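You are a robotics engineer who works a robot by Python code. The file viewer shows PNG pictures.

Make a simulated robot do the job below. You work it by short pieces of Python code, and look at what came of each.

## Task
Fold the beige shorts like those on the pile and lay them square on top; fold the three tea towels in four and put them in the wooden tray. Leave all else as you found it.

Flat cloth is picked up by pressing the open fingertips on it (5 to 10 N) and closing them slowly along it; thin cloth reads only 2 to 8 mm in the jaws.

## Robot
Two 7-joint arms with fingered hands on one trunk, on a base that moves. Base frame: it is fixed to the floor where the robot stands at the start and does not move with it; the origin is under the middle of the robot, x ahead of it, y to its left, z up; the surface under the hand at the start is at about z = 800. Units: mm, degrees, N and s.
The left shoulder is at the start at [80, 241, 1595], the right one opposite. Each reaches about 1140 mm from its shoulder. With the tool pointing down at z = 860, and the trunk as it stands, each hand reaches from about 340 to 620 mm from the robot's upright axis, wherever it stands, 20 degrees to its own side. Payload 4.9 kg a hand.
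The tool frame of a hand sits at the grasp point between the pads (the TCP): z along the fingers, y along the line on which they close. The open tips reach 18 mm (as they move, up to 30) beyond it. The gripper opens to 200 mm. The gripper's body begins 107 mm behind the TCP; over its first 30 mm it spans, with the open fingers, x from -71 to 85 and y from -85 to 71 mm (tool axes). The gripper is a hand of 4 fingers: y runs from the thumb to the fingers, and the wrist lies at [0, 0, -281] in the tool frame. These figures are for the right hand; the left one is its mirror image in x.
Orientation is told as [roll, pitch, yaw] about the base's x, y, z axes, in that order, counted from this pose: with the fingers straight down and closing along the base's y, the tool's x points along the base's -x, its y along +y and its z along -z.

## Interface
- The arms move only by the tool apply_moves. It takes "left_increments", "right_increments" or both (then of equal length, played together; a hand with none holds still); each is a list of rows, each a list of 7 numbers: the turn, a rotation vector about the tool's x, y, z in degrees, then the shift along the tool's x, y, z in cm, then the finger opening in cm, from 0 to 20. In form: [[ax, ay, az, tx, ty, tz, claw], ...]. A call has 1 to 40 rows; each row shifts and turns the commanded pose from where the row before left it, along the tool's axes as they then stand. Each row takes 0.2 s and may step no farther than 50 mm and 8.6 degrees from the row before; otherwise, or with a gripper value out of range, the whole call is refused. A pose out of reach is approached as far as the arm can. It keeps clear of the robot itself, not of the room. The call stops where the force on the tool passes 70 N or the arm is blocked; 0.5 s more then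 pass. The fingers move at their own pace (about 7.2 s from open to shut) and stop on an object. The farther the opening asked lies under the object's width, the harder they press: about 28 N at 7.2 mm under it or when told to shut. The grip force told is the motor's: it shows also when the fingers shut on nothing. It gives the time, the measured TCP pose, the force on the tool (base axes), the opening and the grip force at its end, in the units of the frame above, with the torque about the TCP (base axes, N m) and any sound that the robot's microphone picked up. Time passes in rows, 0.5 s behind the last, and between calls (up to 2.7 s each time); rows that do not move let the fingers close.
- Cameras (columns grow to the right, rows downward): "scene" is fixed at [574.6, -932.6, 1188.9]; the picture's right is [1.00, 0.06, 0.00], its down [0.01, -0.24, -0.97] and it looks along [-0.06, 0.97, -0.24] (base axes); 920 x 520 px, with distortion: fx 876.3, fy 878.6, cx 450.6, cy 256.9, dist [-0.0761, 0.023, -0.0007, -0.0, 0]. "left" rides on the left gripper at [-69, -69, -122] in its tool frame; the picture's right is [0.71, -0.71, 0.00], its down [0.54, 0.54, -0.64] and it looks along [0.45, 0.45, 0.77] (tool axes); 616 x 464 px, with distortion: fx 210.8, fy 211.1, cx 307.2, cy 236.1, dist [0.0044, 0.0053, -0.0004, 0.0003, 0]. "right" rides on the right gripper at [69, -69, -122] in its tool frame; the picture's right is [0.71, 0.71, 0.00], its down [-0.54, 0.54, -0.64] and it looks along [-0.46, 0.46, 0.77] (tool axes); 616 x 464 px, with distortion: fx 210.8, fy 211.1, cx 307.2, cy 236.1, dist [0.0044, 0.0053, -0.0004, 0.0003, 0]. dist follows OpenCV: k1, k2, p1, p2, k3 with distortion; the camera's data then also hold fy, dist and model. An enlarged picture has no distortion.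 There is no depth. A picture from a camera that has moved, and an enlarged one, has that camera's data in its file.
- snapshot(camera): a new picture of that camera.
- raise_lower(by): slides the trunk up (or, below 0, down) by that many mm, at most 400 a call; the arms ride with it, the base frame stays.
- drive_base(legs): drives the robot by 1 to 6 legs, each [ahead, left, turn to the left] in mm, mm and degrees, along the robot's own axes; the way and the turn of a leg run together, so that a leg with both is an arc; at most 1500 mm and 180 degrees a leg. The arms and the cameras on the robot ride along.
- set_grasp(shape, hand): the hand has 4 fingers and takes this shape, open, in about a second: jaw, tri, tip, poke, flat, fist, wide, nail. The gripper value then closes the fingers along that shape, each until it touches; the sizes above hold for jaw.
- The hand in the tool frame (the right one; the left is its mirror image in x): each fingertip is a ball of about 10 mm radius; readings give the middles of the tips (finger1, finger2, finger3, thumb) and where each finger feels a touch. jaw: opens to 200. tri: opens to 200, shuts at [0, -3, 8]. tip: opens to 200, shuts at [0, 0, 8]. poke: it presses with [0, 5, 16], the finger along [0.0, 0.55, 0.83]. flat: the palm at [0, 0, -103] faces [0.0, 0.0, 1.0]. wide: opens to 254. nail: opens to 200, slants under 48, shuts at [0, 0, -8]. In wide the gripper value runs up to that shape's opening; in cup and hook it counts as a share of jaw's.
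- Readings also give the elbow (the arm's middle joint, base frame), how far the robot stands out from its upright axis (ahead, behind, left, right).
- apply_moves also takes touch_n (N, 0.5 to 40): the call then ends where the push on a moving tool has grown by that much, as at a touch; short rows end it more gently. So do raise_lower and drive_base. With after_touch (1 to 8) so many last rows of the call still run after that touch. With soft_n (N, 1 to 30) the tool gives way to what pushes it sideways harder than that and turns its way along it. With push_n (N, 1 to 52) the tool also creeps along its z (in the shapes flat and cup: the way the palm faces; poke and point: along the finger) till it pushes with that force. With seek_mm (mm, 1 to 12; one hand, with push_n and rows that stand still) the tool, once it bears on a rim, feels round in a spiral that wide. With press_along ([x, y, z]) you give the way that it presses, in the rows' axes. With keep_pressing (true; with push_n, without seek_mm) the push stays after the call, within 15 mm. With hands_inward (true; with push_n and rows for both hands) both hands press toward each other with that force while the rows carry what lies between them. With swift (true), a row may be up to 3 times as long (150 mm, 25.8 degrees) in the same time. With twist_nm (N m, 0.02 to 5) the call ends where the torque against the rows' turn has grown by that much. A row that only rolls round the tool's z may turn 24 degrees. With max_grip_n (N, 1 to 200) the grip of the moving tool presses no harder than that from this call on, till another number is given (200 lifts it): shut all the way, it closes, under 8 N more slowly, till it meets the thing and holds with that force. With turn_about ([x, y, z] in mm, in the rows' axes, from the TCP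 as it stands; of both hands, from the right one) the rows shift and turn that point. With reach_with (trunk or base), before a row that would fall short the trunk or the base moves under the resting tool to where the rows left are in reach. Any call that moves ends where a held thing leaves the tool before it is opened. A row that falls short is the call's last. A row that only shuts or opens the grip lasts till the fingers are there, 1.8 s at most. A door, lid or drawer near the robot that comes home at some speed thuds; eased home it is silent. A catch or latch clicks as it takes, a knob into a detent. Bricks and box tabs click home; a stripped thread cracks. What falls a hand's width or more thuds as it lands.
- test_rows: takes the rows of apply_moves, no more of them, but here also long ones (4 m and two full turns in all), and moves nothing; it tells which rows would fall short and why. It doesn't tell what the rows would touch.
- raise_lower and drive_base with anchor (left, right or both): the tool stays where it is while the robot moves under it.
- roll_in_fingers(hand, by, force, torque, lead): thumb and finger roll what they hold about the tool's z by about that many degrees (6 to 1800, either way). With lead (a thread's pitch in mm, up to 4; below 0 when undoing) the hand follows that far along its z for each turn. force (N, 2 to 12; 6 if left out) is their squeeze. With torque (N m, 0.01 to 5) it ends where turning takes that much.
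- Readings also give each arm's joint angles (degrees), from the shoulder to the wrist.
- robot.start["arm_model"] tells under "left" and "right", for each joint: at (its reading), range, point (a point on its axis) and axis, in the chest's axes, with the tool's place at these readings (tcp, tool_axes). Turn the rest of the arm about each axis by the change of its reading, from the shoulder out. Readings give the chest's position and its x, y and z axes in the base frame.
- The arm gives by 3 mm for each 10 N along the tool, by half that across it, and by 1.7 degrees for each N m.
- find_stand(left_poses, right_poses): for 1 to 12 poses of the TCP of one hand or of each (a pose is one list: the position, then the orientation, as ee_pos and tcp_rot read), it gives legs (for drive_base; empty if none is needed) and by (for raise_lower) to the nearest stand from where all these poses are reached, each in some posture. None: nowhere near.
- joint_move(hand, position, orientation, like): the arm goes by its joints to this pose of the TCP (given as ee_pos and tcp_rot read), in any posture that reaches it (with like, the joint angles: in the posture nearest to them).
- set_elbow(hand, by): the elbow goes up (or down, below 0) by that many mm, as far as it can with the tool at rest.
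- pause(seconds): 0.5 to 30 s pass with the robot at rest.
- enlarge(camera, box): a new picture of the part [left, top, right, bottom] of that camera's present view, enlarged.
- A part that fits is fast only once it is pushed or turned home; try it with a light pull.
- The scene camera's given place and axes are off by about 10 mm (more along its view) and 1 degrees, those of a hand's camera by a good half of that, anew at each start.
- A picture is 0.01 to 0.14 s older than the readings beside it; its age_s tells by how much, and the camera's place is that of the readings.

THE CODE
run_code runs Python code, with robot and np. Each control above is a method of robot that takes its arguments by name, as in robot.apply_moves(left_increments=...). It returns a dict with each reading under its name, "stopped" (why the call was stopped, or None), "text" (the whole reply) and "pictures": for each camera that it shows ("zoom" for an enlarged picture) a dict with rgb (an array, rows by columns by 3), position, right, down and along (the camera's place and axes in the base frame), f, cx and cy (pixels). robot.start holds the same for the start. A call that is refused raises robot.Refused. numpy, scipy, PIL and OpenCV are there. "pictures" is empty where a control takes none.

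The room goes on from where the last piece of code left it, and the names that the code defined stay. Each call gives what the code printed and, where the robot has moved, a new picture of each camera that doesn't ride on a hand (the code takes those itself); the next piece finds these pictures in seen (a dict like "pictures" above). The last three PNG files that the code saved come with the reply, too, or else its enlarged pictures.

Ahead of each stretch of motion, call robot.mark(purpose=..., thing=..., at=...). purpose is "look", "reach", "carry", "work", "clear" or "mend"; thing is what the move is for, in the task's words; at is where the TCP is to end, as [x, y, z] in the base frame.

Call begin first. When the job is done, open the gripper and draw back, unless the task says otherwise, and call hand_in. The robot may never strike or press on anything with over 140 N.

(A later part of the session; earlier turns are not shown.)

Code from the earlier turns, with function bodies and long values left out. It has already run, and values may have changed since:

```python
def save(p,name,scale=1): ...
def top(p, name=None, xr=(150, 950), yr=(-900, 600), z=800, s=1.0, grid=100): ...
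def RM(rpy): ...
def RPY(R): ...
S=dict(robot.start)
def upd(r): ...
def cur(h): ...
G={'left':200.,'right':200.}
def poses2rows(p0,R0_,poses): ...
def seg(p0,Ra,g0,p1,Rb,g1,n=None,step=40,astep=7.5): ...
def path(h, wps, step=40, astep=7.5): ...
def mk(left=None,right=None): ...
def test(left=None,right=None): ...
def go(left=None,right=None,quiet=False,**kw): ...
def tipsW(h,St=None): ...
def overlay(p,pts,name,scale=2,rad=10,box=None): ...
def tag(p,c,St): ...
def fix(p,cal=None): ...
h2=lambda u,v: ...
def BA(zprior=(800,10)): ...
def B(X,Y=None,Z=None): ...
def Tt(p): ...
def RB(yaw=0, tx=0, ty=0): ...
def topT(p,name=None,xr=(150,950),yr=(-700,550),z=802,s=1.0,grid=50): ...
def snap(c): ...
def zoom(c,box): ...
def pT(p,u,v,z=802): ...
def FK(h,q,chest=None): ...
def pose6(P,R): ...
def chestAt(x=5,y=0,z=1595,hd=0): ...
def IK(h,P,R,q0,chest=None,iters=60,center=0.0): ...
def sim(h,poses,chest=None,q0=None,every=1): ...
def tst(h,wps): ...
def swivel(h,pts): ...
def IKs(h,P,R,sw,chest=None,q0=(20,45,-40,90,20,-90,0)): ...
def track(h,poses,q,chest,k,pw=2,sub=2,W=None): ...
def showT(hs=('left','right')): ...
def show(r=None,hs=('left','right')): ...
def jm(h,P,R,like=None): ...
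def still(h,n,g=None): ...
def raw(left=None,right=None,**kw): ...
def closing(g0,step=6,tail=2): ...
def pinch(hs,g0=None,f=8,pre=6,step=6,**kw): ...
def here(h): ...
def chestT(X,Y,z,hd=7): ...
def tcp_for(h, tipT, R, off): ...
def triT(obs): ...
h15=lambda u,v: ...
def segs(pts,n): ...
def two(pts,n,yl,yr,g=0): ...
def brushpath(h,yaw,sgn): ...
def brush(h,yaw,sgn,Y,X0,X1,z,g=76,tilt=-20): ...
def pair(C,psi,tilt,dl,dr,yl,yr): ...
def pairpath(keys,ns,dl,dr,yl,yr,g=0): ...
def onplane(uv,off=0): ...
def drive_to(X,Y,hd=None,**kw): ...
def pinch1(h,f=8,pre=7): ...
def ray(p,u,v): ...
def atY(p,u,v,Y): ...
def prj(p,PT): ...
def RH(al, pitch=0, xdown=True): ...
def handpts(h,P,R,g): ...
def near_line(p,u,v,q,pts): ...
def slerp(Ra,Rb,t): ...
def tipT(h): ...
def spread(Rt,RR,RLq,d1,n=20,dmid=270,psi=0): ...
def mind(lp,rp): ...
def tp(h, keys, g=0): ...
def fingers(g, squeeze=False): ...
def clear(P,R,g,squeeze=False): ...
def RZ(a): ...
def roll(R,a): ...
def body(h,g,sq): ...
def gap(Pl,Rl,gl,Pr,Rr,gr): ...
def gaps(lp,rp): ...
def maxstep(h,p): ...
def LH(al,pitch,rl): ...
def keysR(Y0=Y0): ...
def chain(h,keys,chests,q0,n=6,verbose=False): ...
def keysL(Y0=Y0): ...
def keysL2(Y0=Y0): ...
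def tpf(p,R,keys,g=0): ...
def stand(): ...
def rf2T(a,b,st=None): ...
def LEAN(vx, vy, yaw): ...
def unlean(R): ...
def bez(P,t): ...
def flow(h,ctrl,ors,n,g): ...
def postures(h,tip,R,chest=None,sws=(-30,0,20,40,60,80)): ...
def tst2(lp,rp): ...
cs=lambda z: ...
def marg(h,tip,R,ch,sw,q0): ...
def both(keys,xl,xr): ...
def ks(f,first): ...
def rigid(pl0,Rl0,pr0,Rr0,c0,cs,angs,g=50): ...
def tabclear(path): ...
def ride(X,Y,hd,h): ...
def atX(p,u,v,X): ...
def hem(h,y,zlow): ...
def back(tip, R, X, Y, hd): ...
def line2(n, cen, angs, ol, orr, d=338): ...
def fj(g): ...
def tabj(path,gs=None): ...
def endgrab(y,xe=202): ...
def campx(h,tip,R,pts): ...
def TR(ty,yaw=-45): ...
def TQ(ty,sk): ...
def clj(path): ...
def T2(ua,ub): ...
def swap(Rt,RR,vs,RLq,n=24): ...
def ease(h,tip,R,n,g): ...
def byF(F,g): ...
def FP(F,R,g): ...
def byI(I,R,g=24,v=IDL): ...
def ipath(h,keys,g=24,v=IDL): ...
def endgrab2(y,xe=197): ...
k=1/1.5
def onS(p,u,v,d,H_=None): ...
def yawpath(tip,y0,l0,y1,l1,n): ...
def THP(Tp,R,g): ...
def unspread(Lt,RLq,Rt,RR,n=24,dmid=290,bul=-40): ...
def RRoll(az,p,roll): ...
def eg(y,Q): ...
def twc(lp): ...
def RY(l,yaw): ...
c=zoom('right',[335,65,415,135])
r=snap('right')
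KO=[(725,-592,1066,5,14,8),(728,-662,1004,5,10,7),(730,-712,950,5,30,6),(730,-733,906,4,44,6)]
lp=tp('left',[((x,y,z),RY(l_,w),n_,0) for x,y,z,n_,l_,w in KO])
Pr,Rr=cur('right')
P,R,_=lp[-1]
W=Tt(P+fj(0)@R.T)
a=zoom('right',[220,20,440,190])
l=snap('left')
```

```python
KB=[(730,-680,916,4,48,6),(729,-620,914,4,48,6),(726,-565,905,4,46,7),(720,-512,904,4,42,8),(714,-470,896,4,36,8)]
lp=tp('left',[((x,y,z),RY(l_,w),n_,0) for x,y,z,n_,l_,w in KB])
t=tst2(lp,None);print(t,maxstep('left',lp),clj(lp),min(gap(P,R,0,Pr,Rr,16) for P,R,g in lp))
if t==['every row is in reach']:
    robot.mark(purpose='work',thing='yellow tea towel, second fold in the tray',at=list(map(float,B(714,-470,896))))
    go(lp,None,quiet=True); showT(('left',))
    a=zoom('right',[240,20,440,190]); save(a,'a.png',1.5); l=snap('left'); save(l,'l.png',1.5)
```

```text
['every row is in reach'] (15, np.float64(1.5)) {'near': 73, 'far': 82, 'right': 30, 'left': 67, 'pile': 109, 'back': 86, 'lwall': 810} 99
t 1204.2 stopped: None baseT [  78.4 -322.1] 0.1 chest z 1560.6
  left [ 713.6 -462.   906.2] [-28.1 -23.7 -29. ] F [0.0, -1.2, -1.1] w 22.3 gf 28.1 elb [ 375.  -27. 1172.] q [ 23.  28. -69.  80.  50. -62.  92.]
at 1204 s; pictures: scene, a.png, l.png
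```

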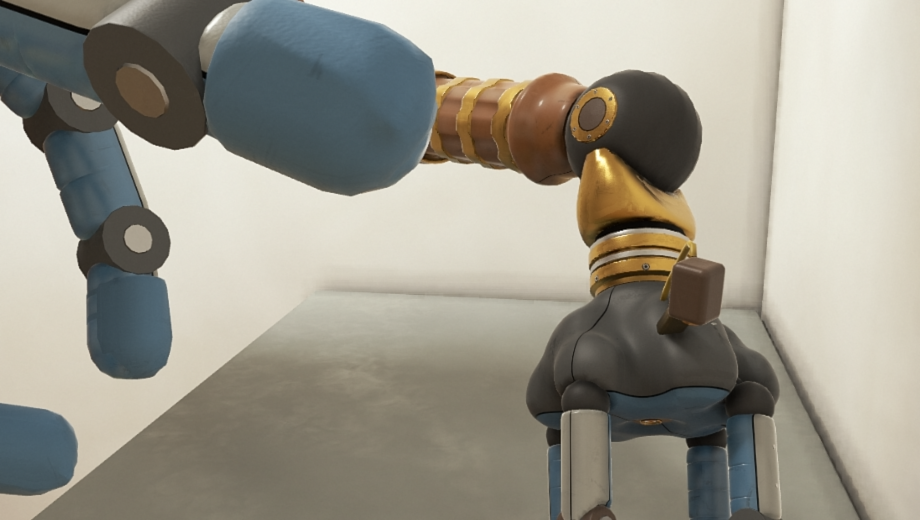

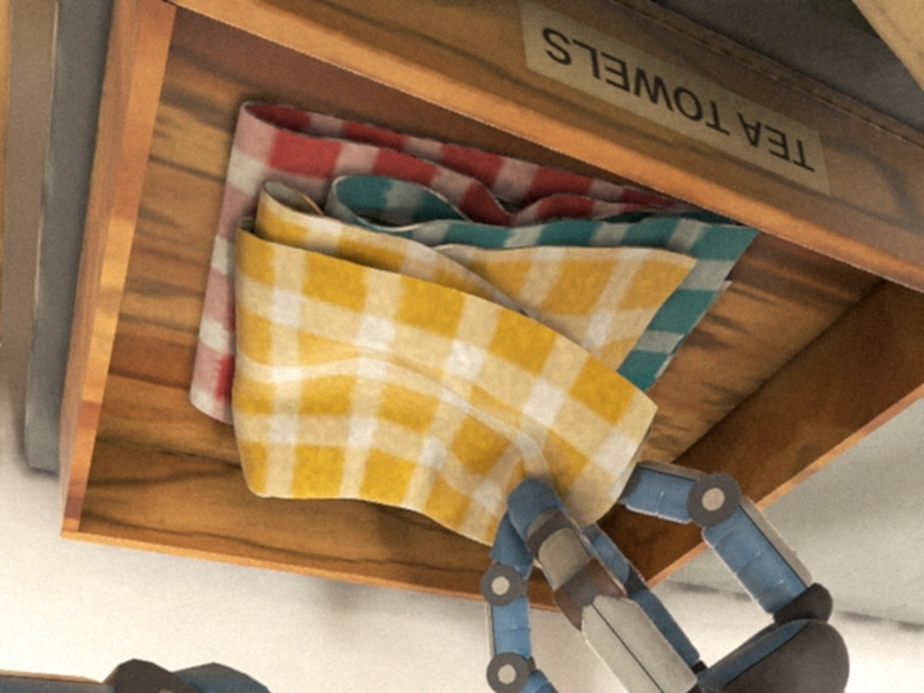

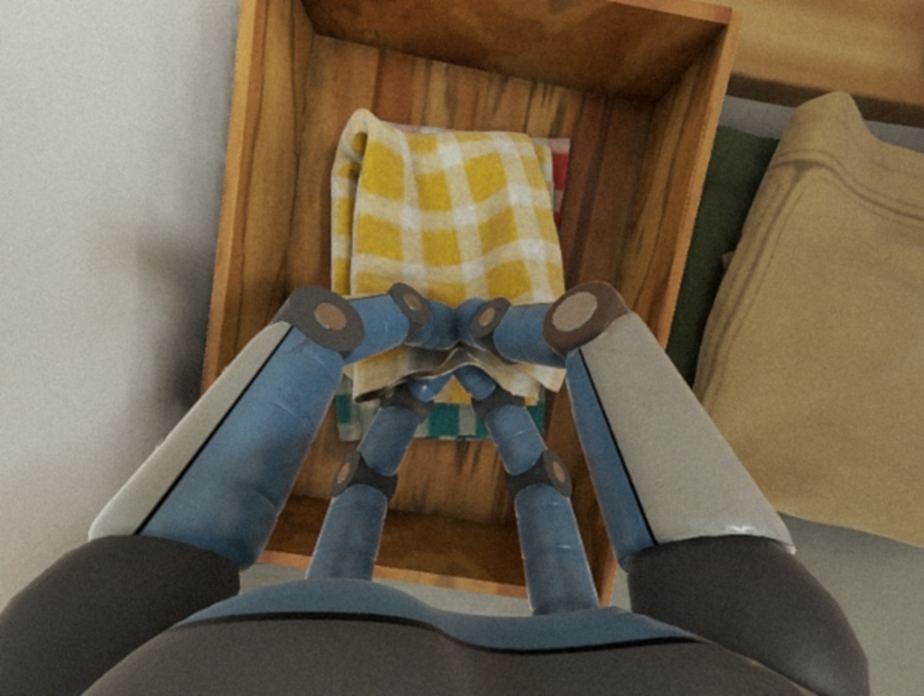

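```python
def T3(ua,ul): return triT([(a,ua[0]*k,ua[1]*k),(l,ul[0]*k,ul[1]*k)])
print('fold near',T3((237,228),(525,133)),'inner',T3((262,185),(548,147)),'far',T3((255,493),(360,110)))
print('held near corner',T3((657,407),(558,392)))
print('lower end',pT(a,697*k,262*k,828).round(),pT(a,620*k,368*k,833).round(),pT(l,480*k,402*k,830).round(),pT(l,440*k,404*k,832).round())
print('green end',pT(l,450*k,438*k,820).round(),pT(l,345*k,441*k,820).round(),pT(l,543*k,434*k,818).round())
print('far side',[pT(l,u*k,v*k,850).round() for u,v in[(332,170),(333,280),(342,368)]], 'held far',pT(l,357*k,400*k,895).round(), tipT('left'))
```

```text
fold near (array([ 688., -615.,  827.]), array([0.6, 0.6])) inner (array([ 669., -610.,  825.]), array([0.7, 0.7])) far (array([ 786., -580.,  872.]), array([0.1, 0.1]))
held near corner (array([ 653., -446.,  893.]), array([0.8, 0.8]))
lower end [ 641. -426.  828.] [ 696. -422.  833.] [ 685. -420.  830.] [ 714. -415.  832.]
green end [ 702. -387.  820.] [ 781. -371.  820.] [ 631. -401.  818.]
far side [array([ 806., -555.,  850.]), array([ 796., -487.,  850.]), array([ 782., -432.,  850.])] held far [ 757. -424.  895.] [ 714.6 -469.   896.5]
at 1204 s; pictures: none, as the robot has not moved
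```

```python
lp=tp('left',[((712,-455,876),RY(34,9),3,0),((711,-445,854),RY(30,9),3,0)])
t=tst2(lp,None);print(t,clj(lp))
if t==['every row is in reach']:
    robot.mark(purpose='work',thing='yellow tea towel, second fold in the tray',at=list(map(float,B(711,-445,854))))
    go(lp,None,quiet=True); showT(('left',))
    a=zoom('right',[260,30,440,180]); save(a,'a.png',1.5); l=snap('left'); save(l,'l.png',1.5)
```

```text
['every row is in reach'] {'near': 56, 'far': 91, 'right': 179, 'left': 38, 'pile': 92, 'back': 103, 'lwall': 791}
t 1206.6 stopped: None baseT [  78.4 -322.1] 0.1 chest z 1560.2
  left [ 710.  -439.4  864.2] [-23.1 -19.9 -30.1] F [-1.1, -1.3, 0.2] w 22.3 gf 27.6 elb [ 378.  -29. 1173.] q [ 23.  28. -71.  76.  47. -63.  94.]
at 1207 s; pictures: scene, a.png, l.png
```

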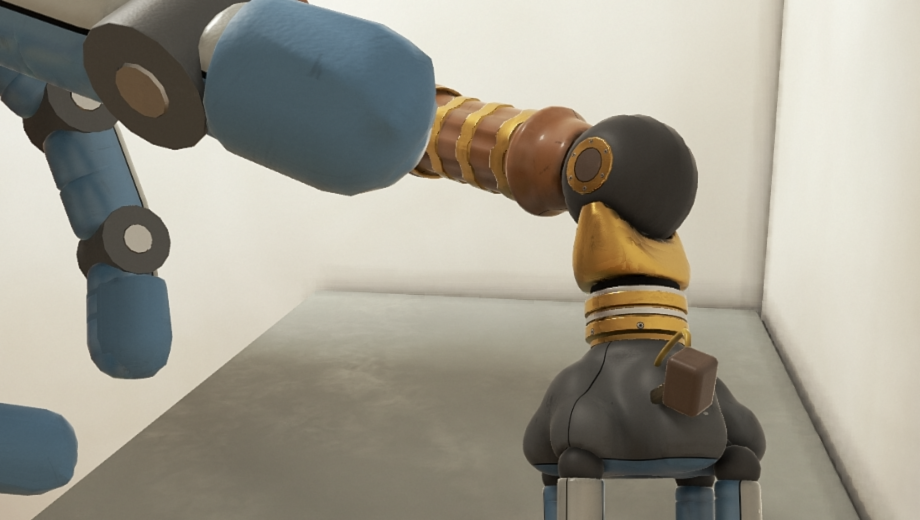

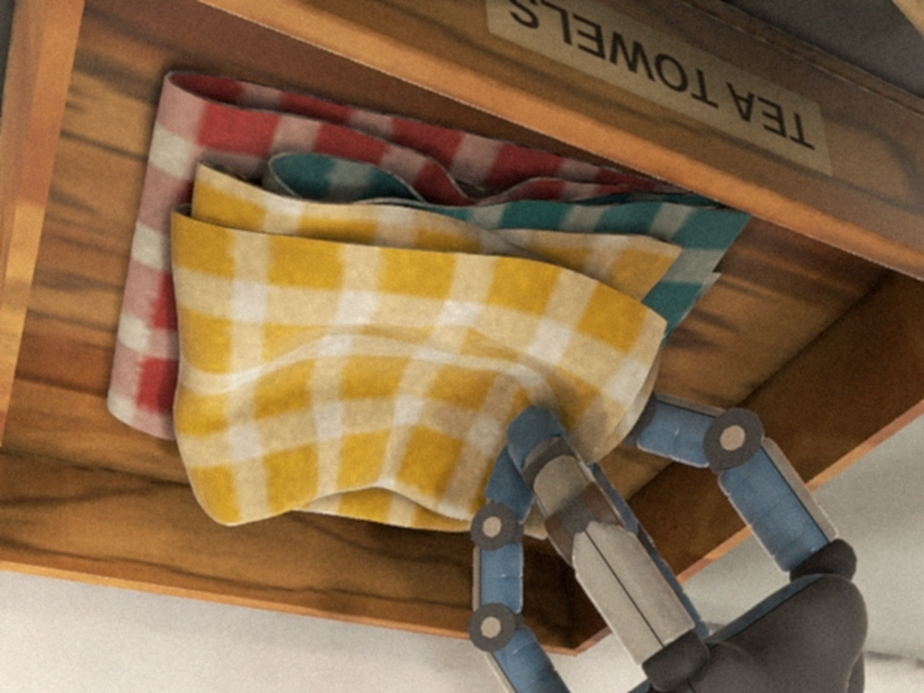

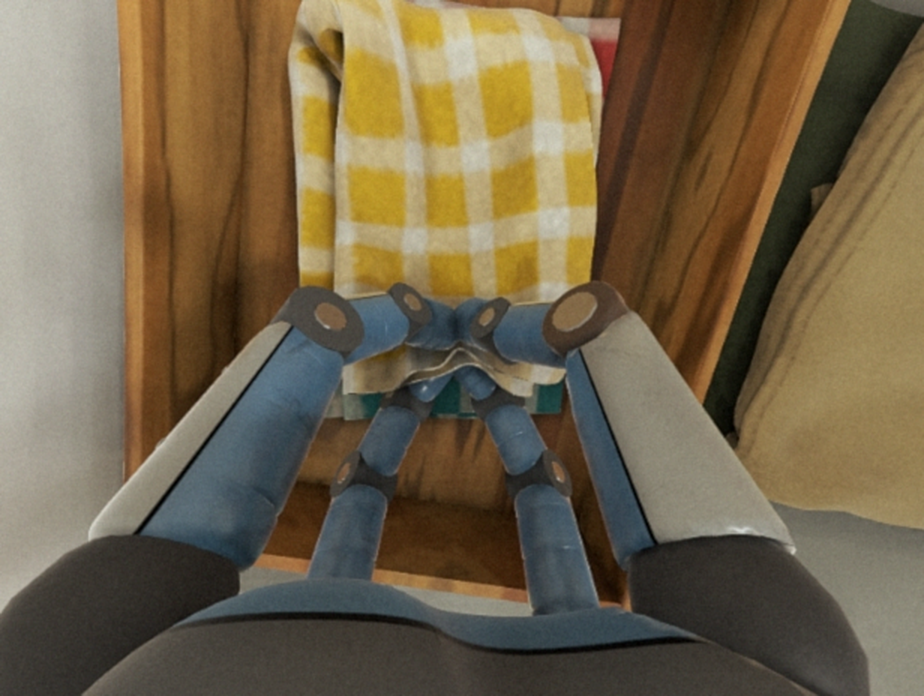

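```python
lp=tp('left',[((715,-444,852),RY(30,9),1,0)])
robot.mark(purpose='clear',thing='folded yellow tea towel',at=list(map(float,B(708,-415,990))))
go(lp,None,quiet=True)
raw(left=still('left',8,34)); G['left']=34
lp=tp('left',[((712,-426,854),RY(16,9),3,34),((709,-404,859),RY(3,9),3,34),((707,-394,895),RY(3,9),3,34),((708,-415,990),RY(5,9),4,34)])
t=tst2(lp,None);print(t,clj(lp),S['left_fingertips'])
a=zoom('right',[260,30,440,180]); save(a,'a.png',1.5); l=snap('left'); save(l,'l.png',1.5)
```

```text
t 1209.6 stopped: None baseT [  78.4 -322.1] 0.1 chest z 1560.2
  left [ 714.7 -437.7  862.1] [-22.6 -19.9 -29.9] F [-1.4, -1.0, -0.8] w 33.8 gf 0.0 elb [ 380.  -30. 1174.] q [ 22.  29. -71.  75.  46. -62.  94.]
['every row is in reach'] {'near': 48, 'far': 76, 'right': 184, 'left': 30, 'pile': 84, 'back': 98, 'lwall': 784} [[-26.6, 0.3, 7.9], [0.0, 27.5, 7.9], [27.2, -0.4, 7.4], [0.4, -26.9, 8.7]]
at 1210 s; pictures: scene, a.png, l.png
```

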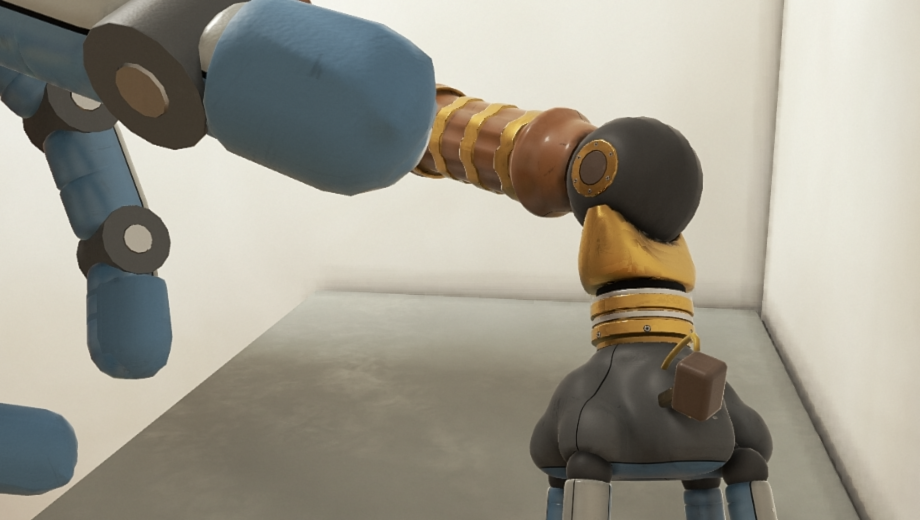

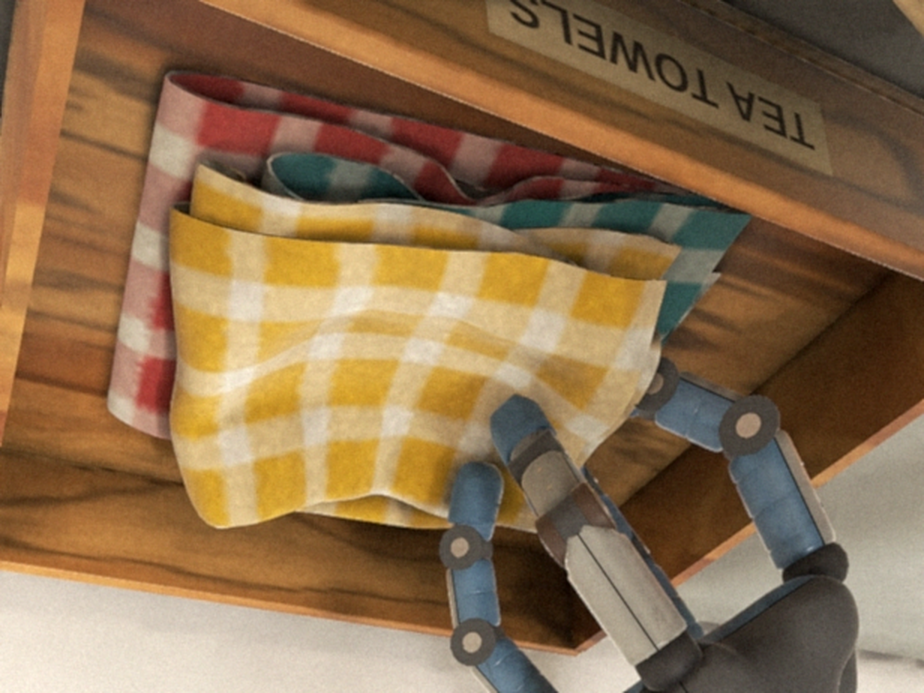

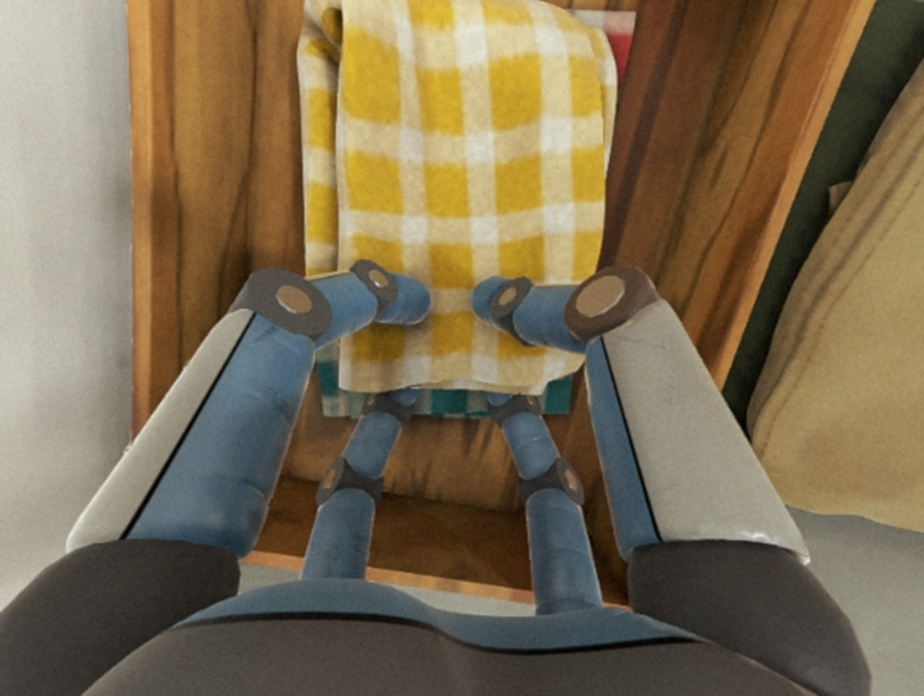

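```python
go(lp[:6],None,quiet=True); showT(('left',))
a=zoom('right',[260,30,440,180]); save(a,'a.png',1.5); l=snap('left'); save(l,'l.png',1.5)
```

```text
t 1211.2 stopped: None baseT [  78.4 -322.1] 0.1 chest z 1560.6
  left [ 708.7 -404.2  871.4] [ -2.   -2.3 -33.8] F [1.6, -0.1, 0.4] w 33.8 gf 0.1 elb [ 448.  -67. 1219.] q [ 10.  39. -74.  72.  38. -82. 111.]
at 1211 s; pictures: scene, a.png, l.png
```

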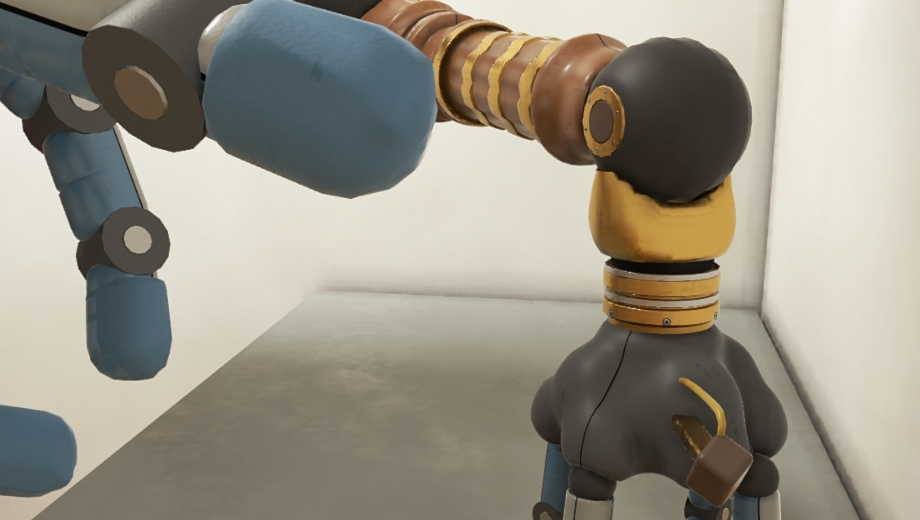

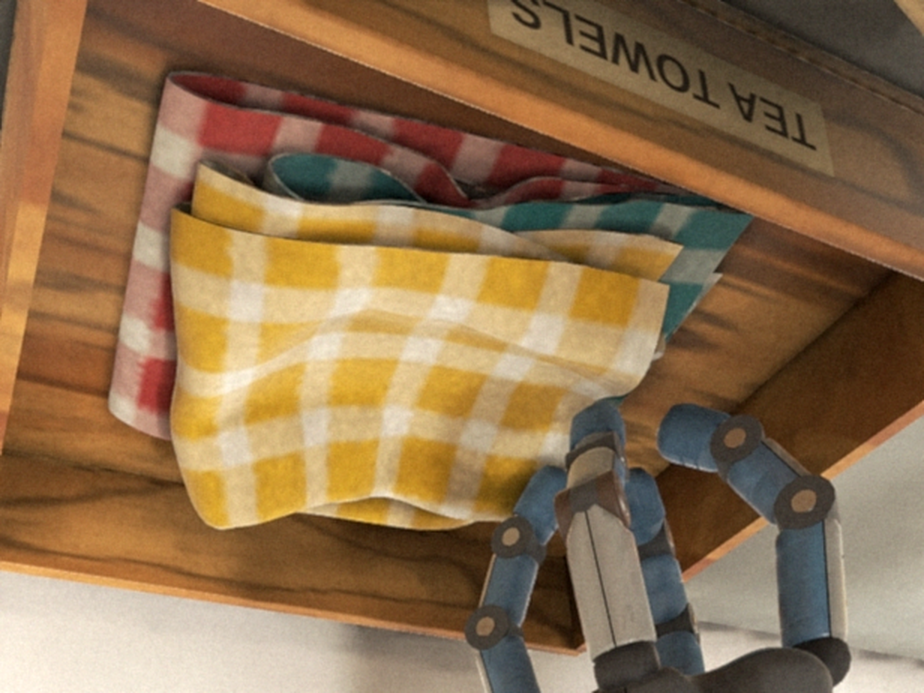

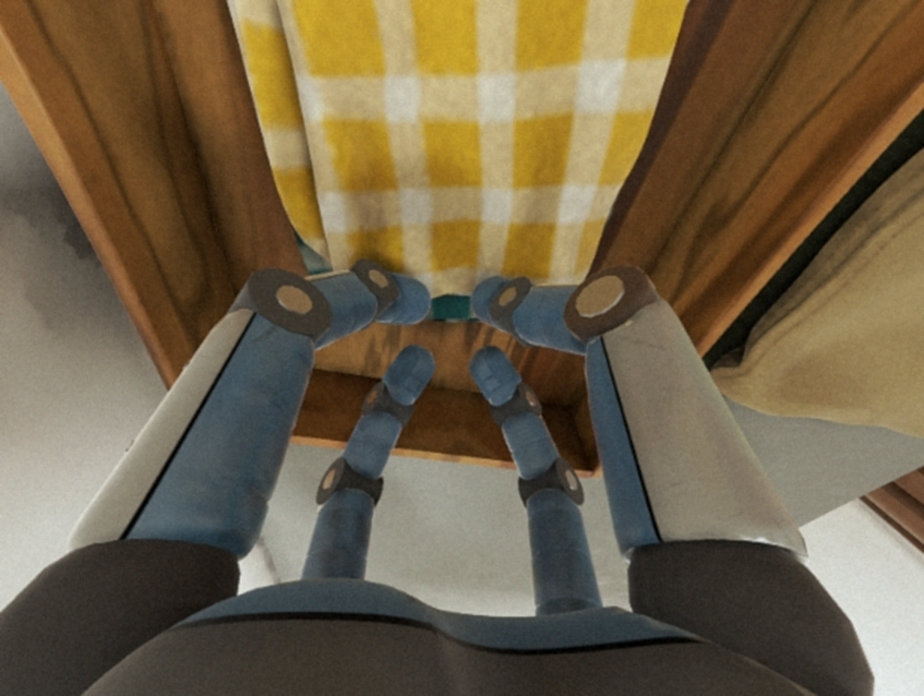

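```python
lp=tp('left',[((707,-396,900),RY(3,9),2,34),((704,-390,1000),RY(6,6),4,70),((690,-370,1080),RY(14,0),4,110)])
t=tst2(lp,None);print(t,clj(lp))
if t==['every row is in reach']:
    robot.mark(purpose='clear',thing='folded yellow tea towel',at=list(map(float,B(690,-370,1080))))
    go(lp,None,quiet=True); upd(robot.pause(seconds=2)); showT()
    a=zoom('right',[260,30,440,180]); save(a,'a.png',1.5); l=snap('left'); save(l,'l.png',1.5)
    c=zoom('left',[220,110,400,270]); save(c,'c.png',1.5)
```

```text
['every row is in reach'] {'near': 69, 'far': 89, 'right': 200, 'left': 43, 'pile': 104, 'back': 99, 'lwall': 738}
t 1215.8 stopped: None baseT [  78.4 -322.1] 0.1 chest z 1560.3
  left [ 690.8 -366.2 1091.2] [-10.5  -9.5 -42.5] F [1.3, -0.9, -0.4] w 109.0 gf 0.0 elb [ 452.   19. 1237.] q [  26.   42.  -70.  102.   50. -100.  106.]
  right [ 542.5 -655.8 1108.2] [ 32.7 -24.2 -32.2] F [-2.7, 0.4, 0.7] w 16.1 gf 0.0 elb [ 132. -464. 1123.] q [  66.  -18.  -22.  142.   32. -107.  -95.]
at 1216 s; pictures: scene, a.png, l.png, c.png
```

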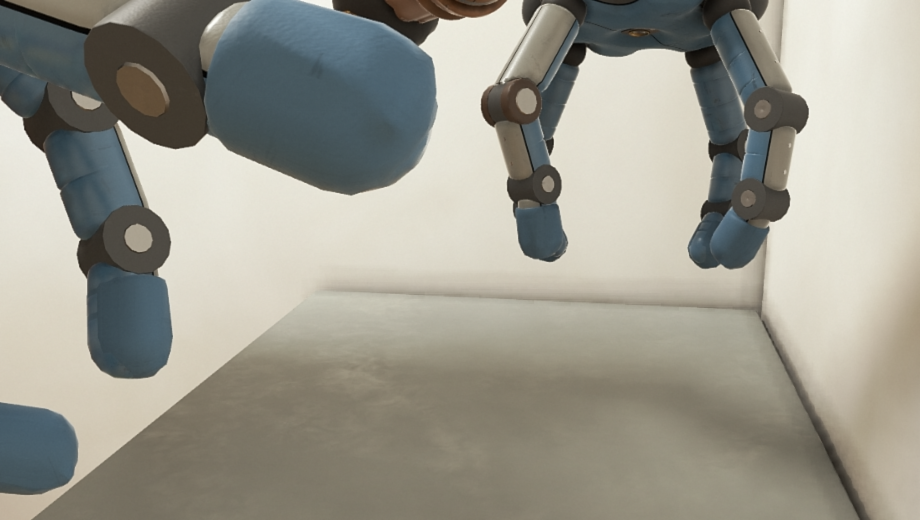

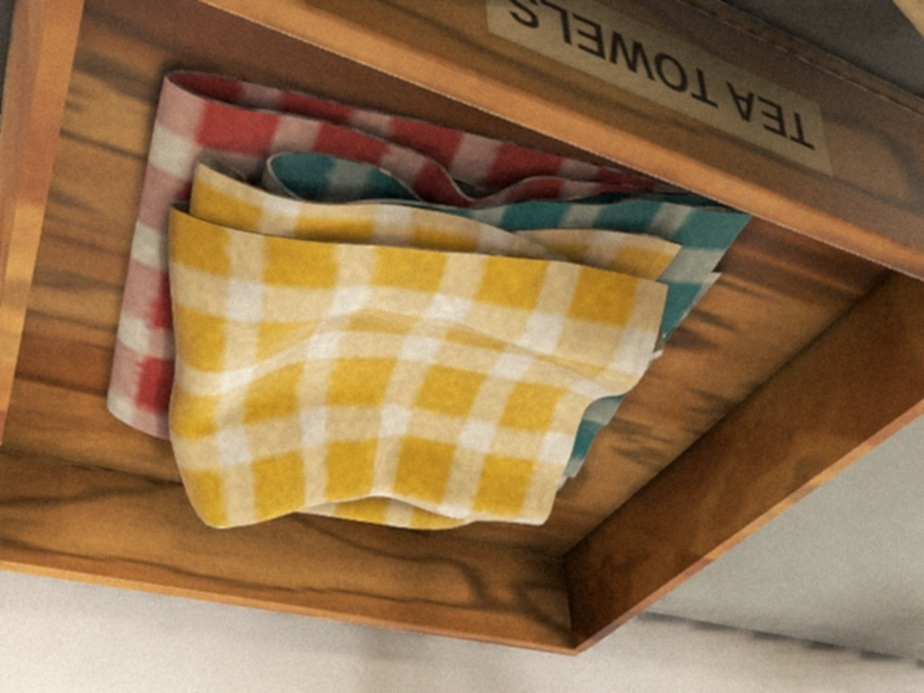

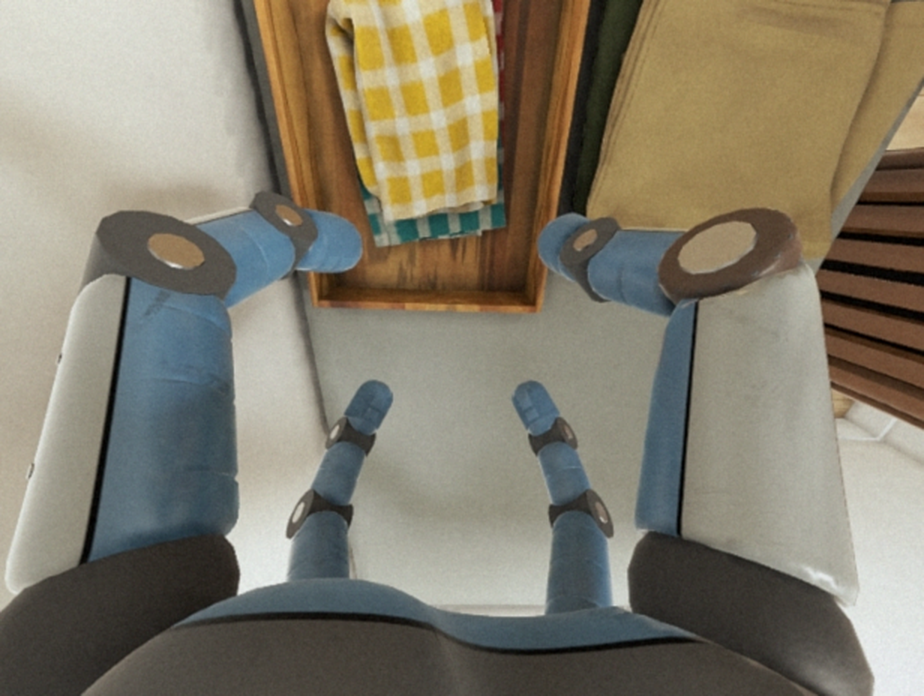

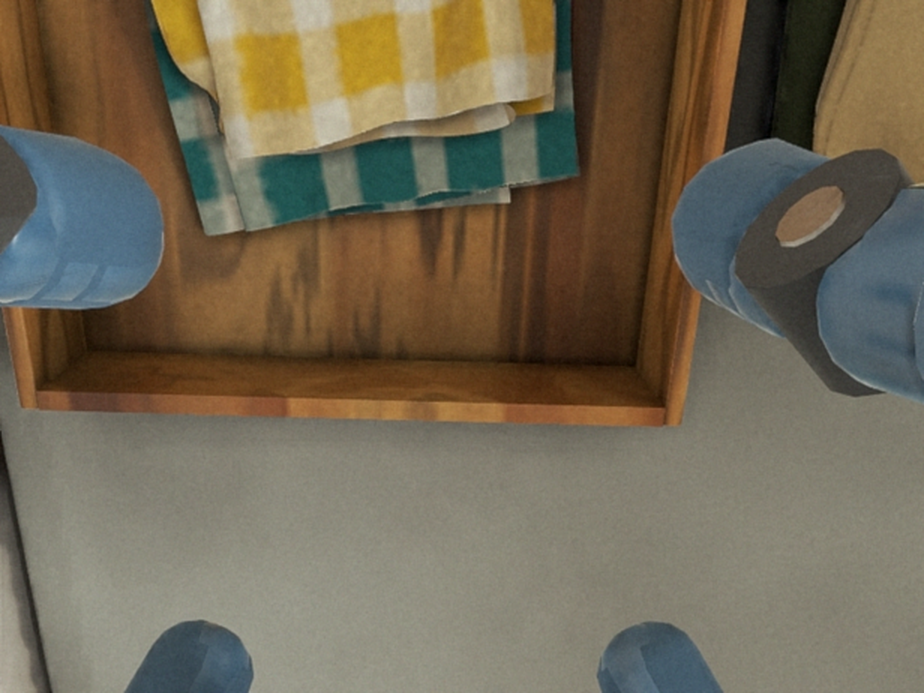

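```python
c=zoom('left',[190,0,380,165]); save(c,'c.png',1.5)
for uv,z in[((245,300),845),((352,300),860),((450,310),850),((540,330),840),((235,382),850),((322,345),865),((418,345),860),((232,445),860),((315,425),855),((395,420),850),((478,435),845),((220,525),872),((545,522),845)]:
    P_=pT(a,uv[0]*k,uv[1]*k,z);print(uv,P_.round(),(prj(c,P_)*1.5).round())
```

```text
(245, 300) [ 696. -582.  845.] [538.  13.]
(352, 300) [ 670. -552.  860.] [620. 121.]
(450, 310) [ 672. -510.  850.] [604. 296.]
(540, 330) [ 678. -464.  840.] [579. 455.]
(235, 382) [ 729. -574.  850.] [430.  34.]
(322, 345) [ 686. -557.  865.] [568.  92.]
(418, 345) [ 680. -520.  860.] [581. 251.]
(232, 445) [ 752. -567.  860.] [352.  41.]
(315, 425) [ 736. -536.  855.] [410. 184.]
(395, 420) [ 729. -502.  850.] [437. 320.]
(478, 435) [ 731. -458.  845.] [434. 468.]
(220, 525) [ 789. -561.  872.] [218.  45.]
(545, 522) [ 777. -387.  845.] [326. 666.]
at 1216 s; pictures: c.png
```

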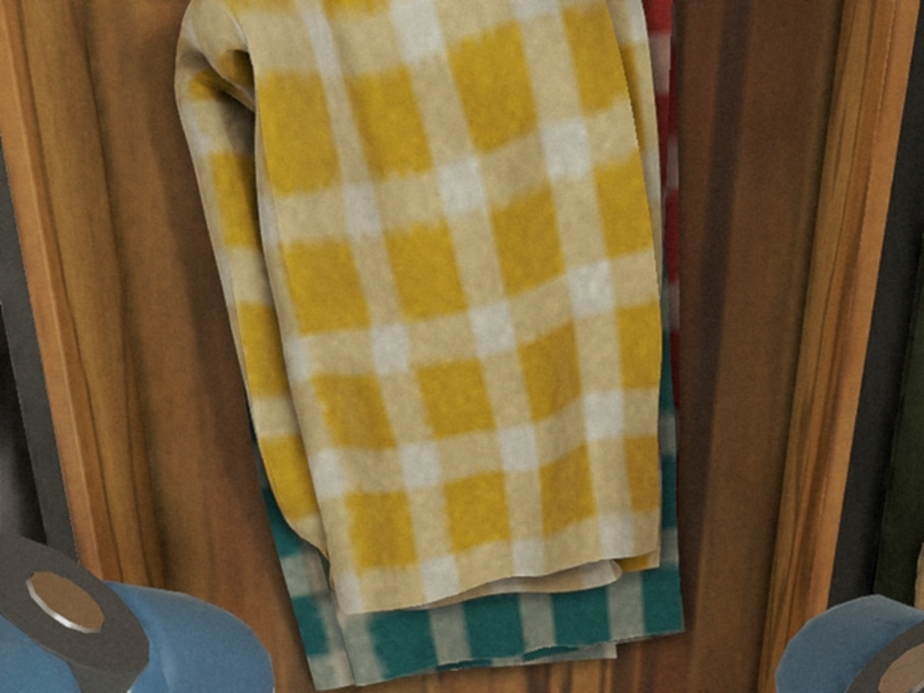

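```python
for ua,uc in[((245,300),(545,10)),((352,300),(565,150)),((450,310),(590,285)),((540,330),(604,413)),((235,382),(420,35)),((322,345),(460,185)),((418,345),(492,325)),((508,375),(518,447)),((232,445),(330,50)),((315,425),(362,210)),((395,420),(390,350)),((478,435),(420,465)),((666,283),(657,552)),((682,244),(657,567)),((545,522),(345,613)),((752,213),(683,632))]:
    print(ua,triT([(a,ua[0]*k,ua[1]*k),(c,uc[0]*k,uc[1]*k)]))
r=snap('right');save(r,'r.png',1.5)
```

```text
(245, 300) (array([ 694., -582.,  847.]), array([0.3, 0.3]))
(352, 300) (array([ 685., -547.,  847.]), array([2.8, 2.8]))
(450, 310) (array([ 675., -511.,  849.]), array([2.7, 2.7]))
(540, 330) (array([ 669., -475.,  852.]), array([1.9, 1.9]))
(235, 382) (array([ 732., -573.,  848.]), array([0.8, 0.8]))
(322, 345) (array([ 720., -541.,  833.]), array([2.3, 2.3]))
(418, 345) (array([ 709., -503.,  832.]), array([2.3, 2.3]))
(508, 375) (array([ 700., -465.,  843.]), array([1., 1.]))
(232, 445) (array([ 758., -566.,  856.]), array([1.2, 1.2]))
(315, 425) (array([ 752., -530.,  843.]), array([2.5, 2.5]))
(395, 420) (array([ 746., -493.,  836.]), array([2.2, 2.2]))
(478, 435) (array([ 736., -457.,  843.]), array([2.1, 2.1]))
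(666, 283) (array([ 646., -432.,  839.]), array([0.8, 0.8]))
(682, 244) (array([ 643., -426.,  824.]), array([1.9, 1.9]))
(545, 522) (array([ 762., -405.,  860.]), array([4., 4.]))
(752, 213) (array([ 629., -402.,  815.]), array([0.8, 0.8]))
at 1216 s; pictures: r.png
```

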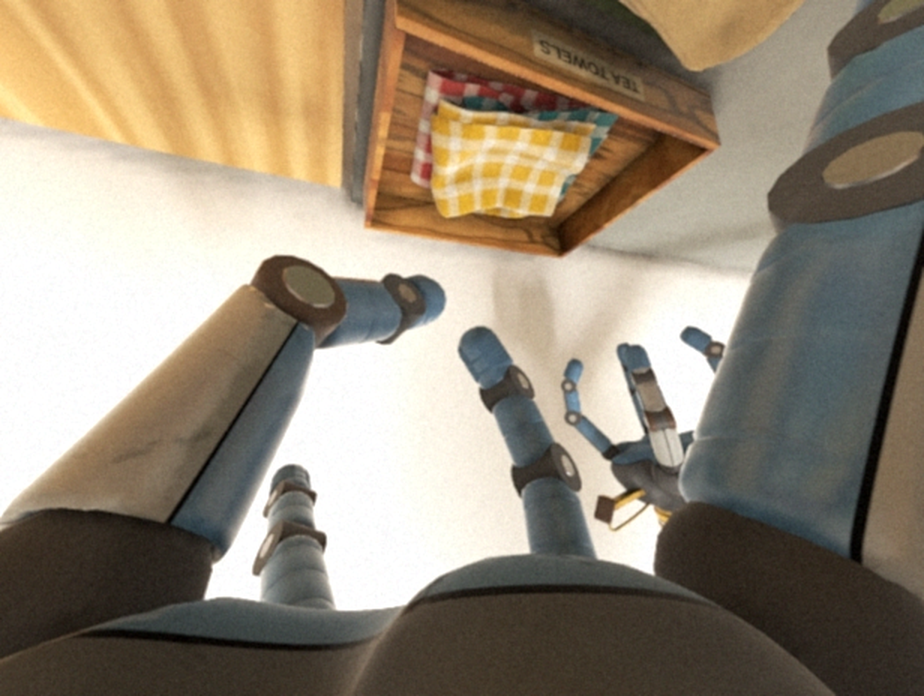

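```python
lp=ease('left',(600,-330,1180),RY(32,0),14,150); rp=ease('right',(490,-690,1170),RB(-20,28,14),14,100)
t=tst2(lp,rp);print(t,min(gaps(lp,rp)))
if t==['every row is in reach']:
    robot.mark(purpose='clear',thing='both hands, away from the tray and the pile',at=list(map(float,B(600,-330,1180))))
    go(lp,rp,quiet=True); upd(robot.pause(seconds=2)); showT()
    l=snap('left'); save(l,'l.png',1.5); r=snap('right'); save(r,'r.png',1.5)
    c=zoom('left',[170,0,500,230]); save(c,'c.png',1.5)
```

```text
['right hand would fall short: row 9, 10, 12 (row 9: joint 4, 6 at its end (1 is at the shoulder); short by 6.0 mm and 1.0 degrees; the last pose is in reach with the trunk moved by 50.0 mm; with reach_with the robot looks for a place from which the rows are in reach)'] 138
at 1216 s; pictures: scene
```

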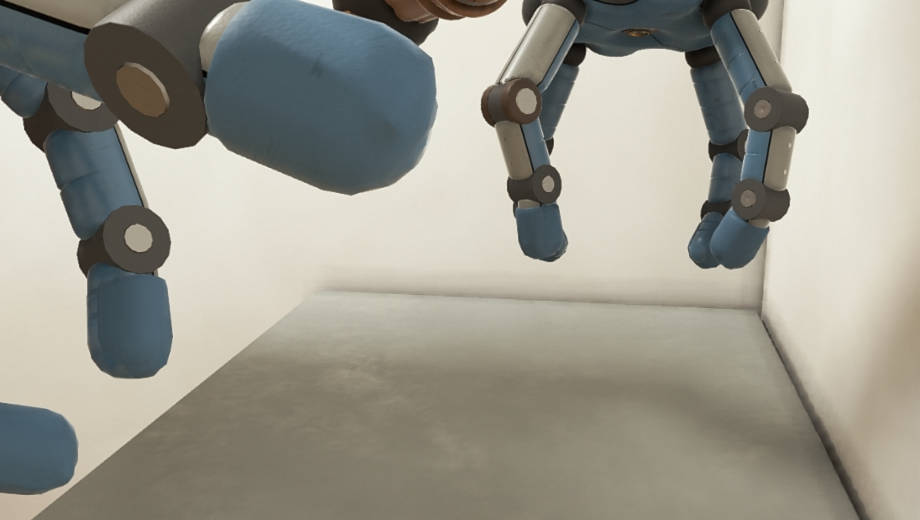

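```python
Pr,Rr=cur('right'); rp=[(Pr,Rr,90)]*14
t=tst2(lp,rp);print(t,min(gaps(lp,rp)))
if t==['every row is in reach']:
    robot.mark(purpose='clear',thing='both hands, away from the tray and the pile',at=list(map(float,B(600,-330,1180))))
    go(lp,rp,quiet=True); upd(robot.pause(seconds=2)); showT()
    l=snap('left'); save(l,'l.png',1.5); r=snap('right'); save(r,'r.png',1.5)
    c=zoom('left',[170,0,500,230]); save(c,'c.png',1.5)
```

```text
['every row is in reach'] 140
t 1221.5 stopped: None baseT [  78.4 -322.1] 0.1 chest z 1560.2
  left [ 599.9 -324.6 1190.4] [-24.4 -21.1 -38.2] F [-0.6, -1.2, 0.7] w 146.2 gf 0.1 elb [ 374.   92. 1207.] q [ 47.  36. -74. 126.  63. -99. 110.]
  right [ 542.4 -655.3 1108.3] [ 32.7 -24.2 -32.2] F [-2.6, 0.5, 0.6] w 89.7 gf 0.1 elb [ 132. -465. 1123.] q [  66.  -18.  -23.  142.   32. -107.  -95.]
at 1222 s; pictures: scene, l.png, r.png, c.png
```

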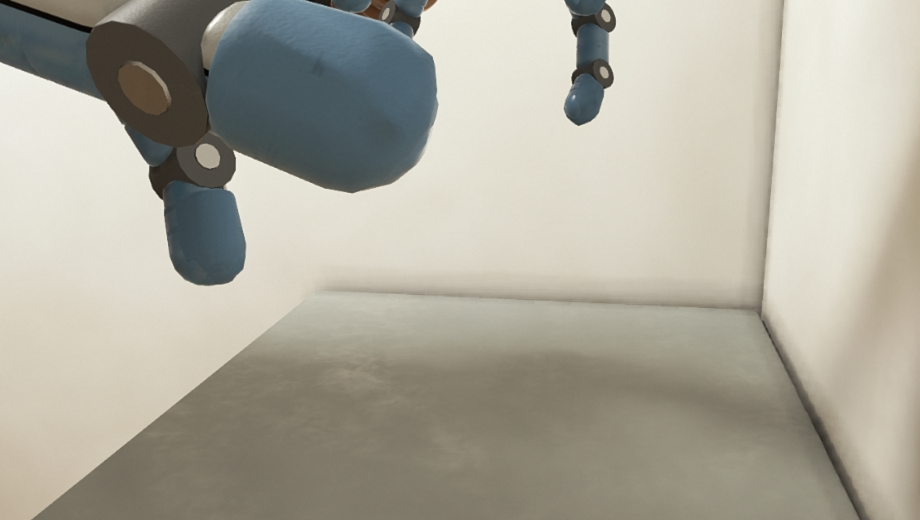

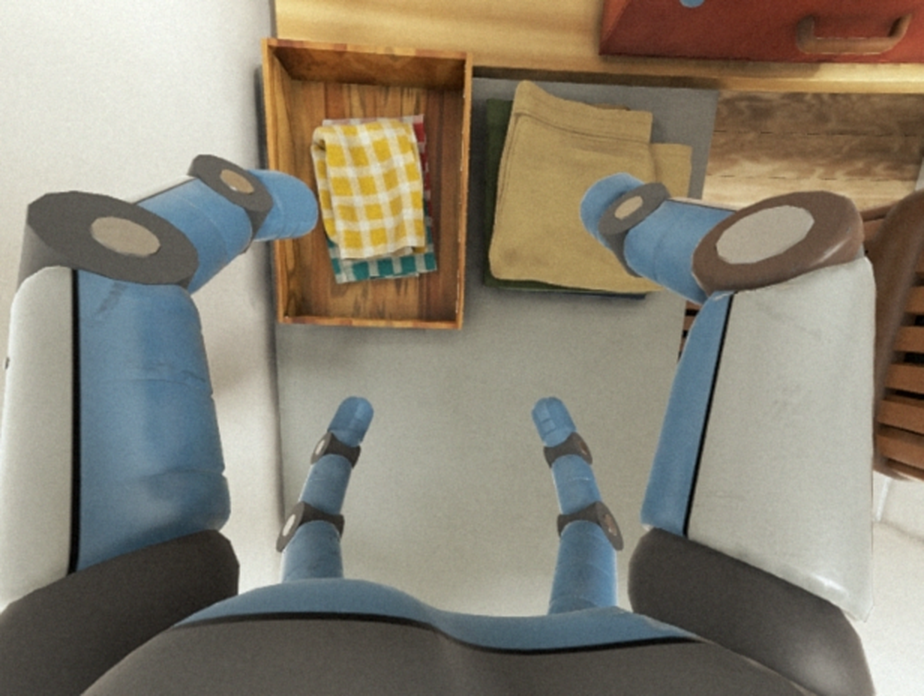

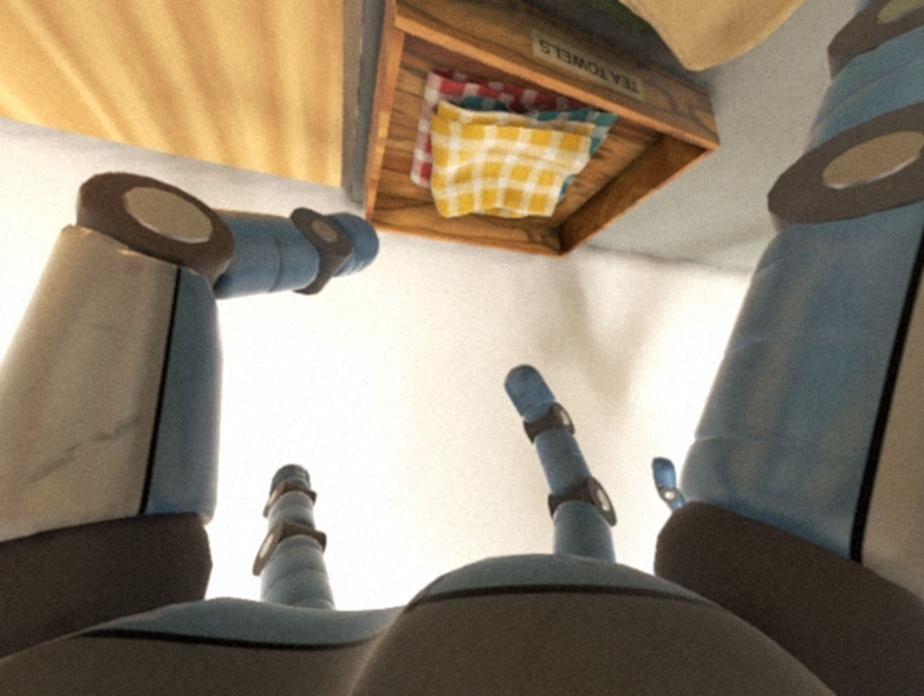

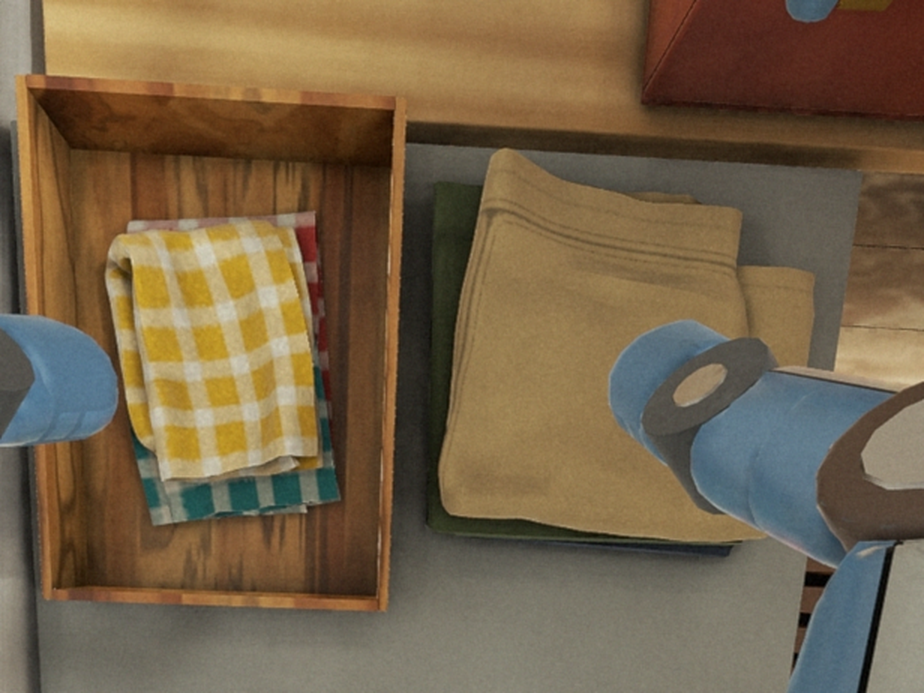

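Request:
hand_in()

```text
Handed in.
```

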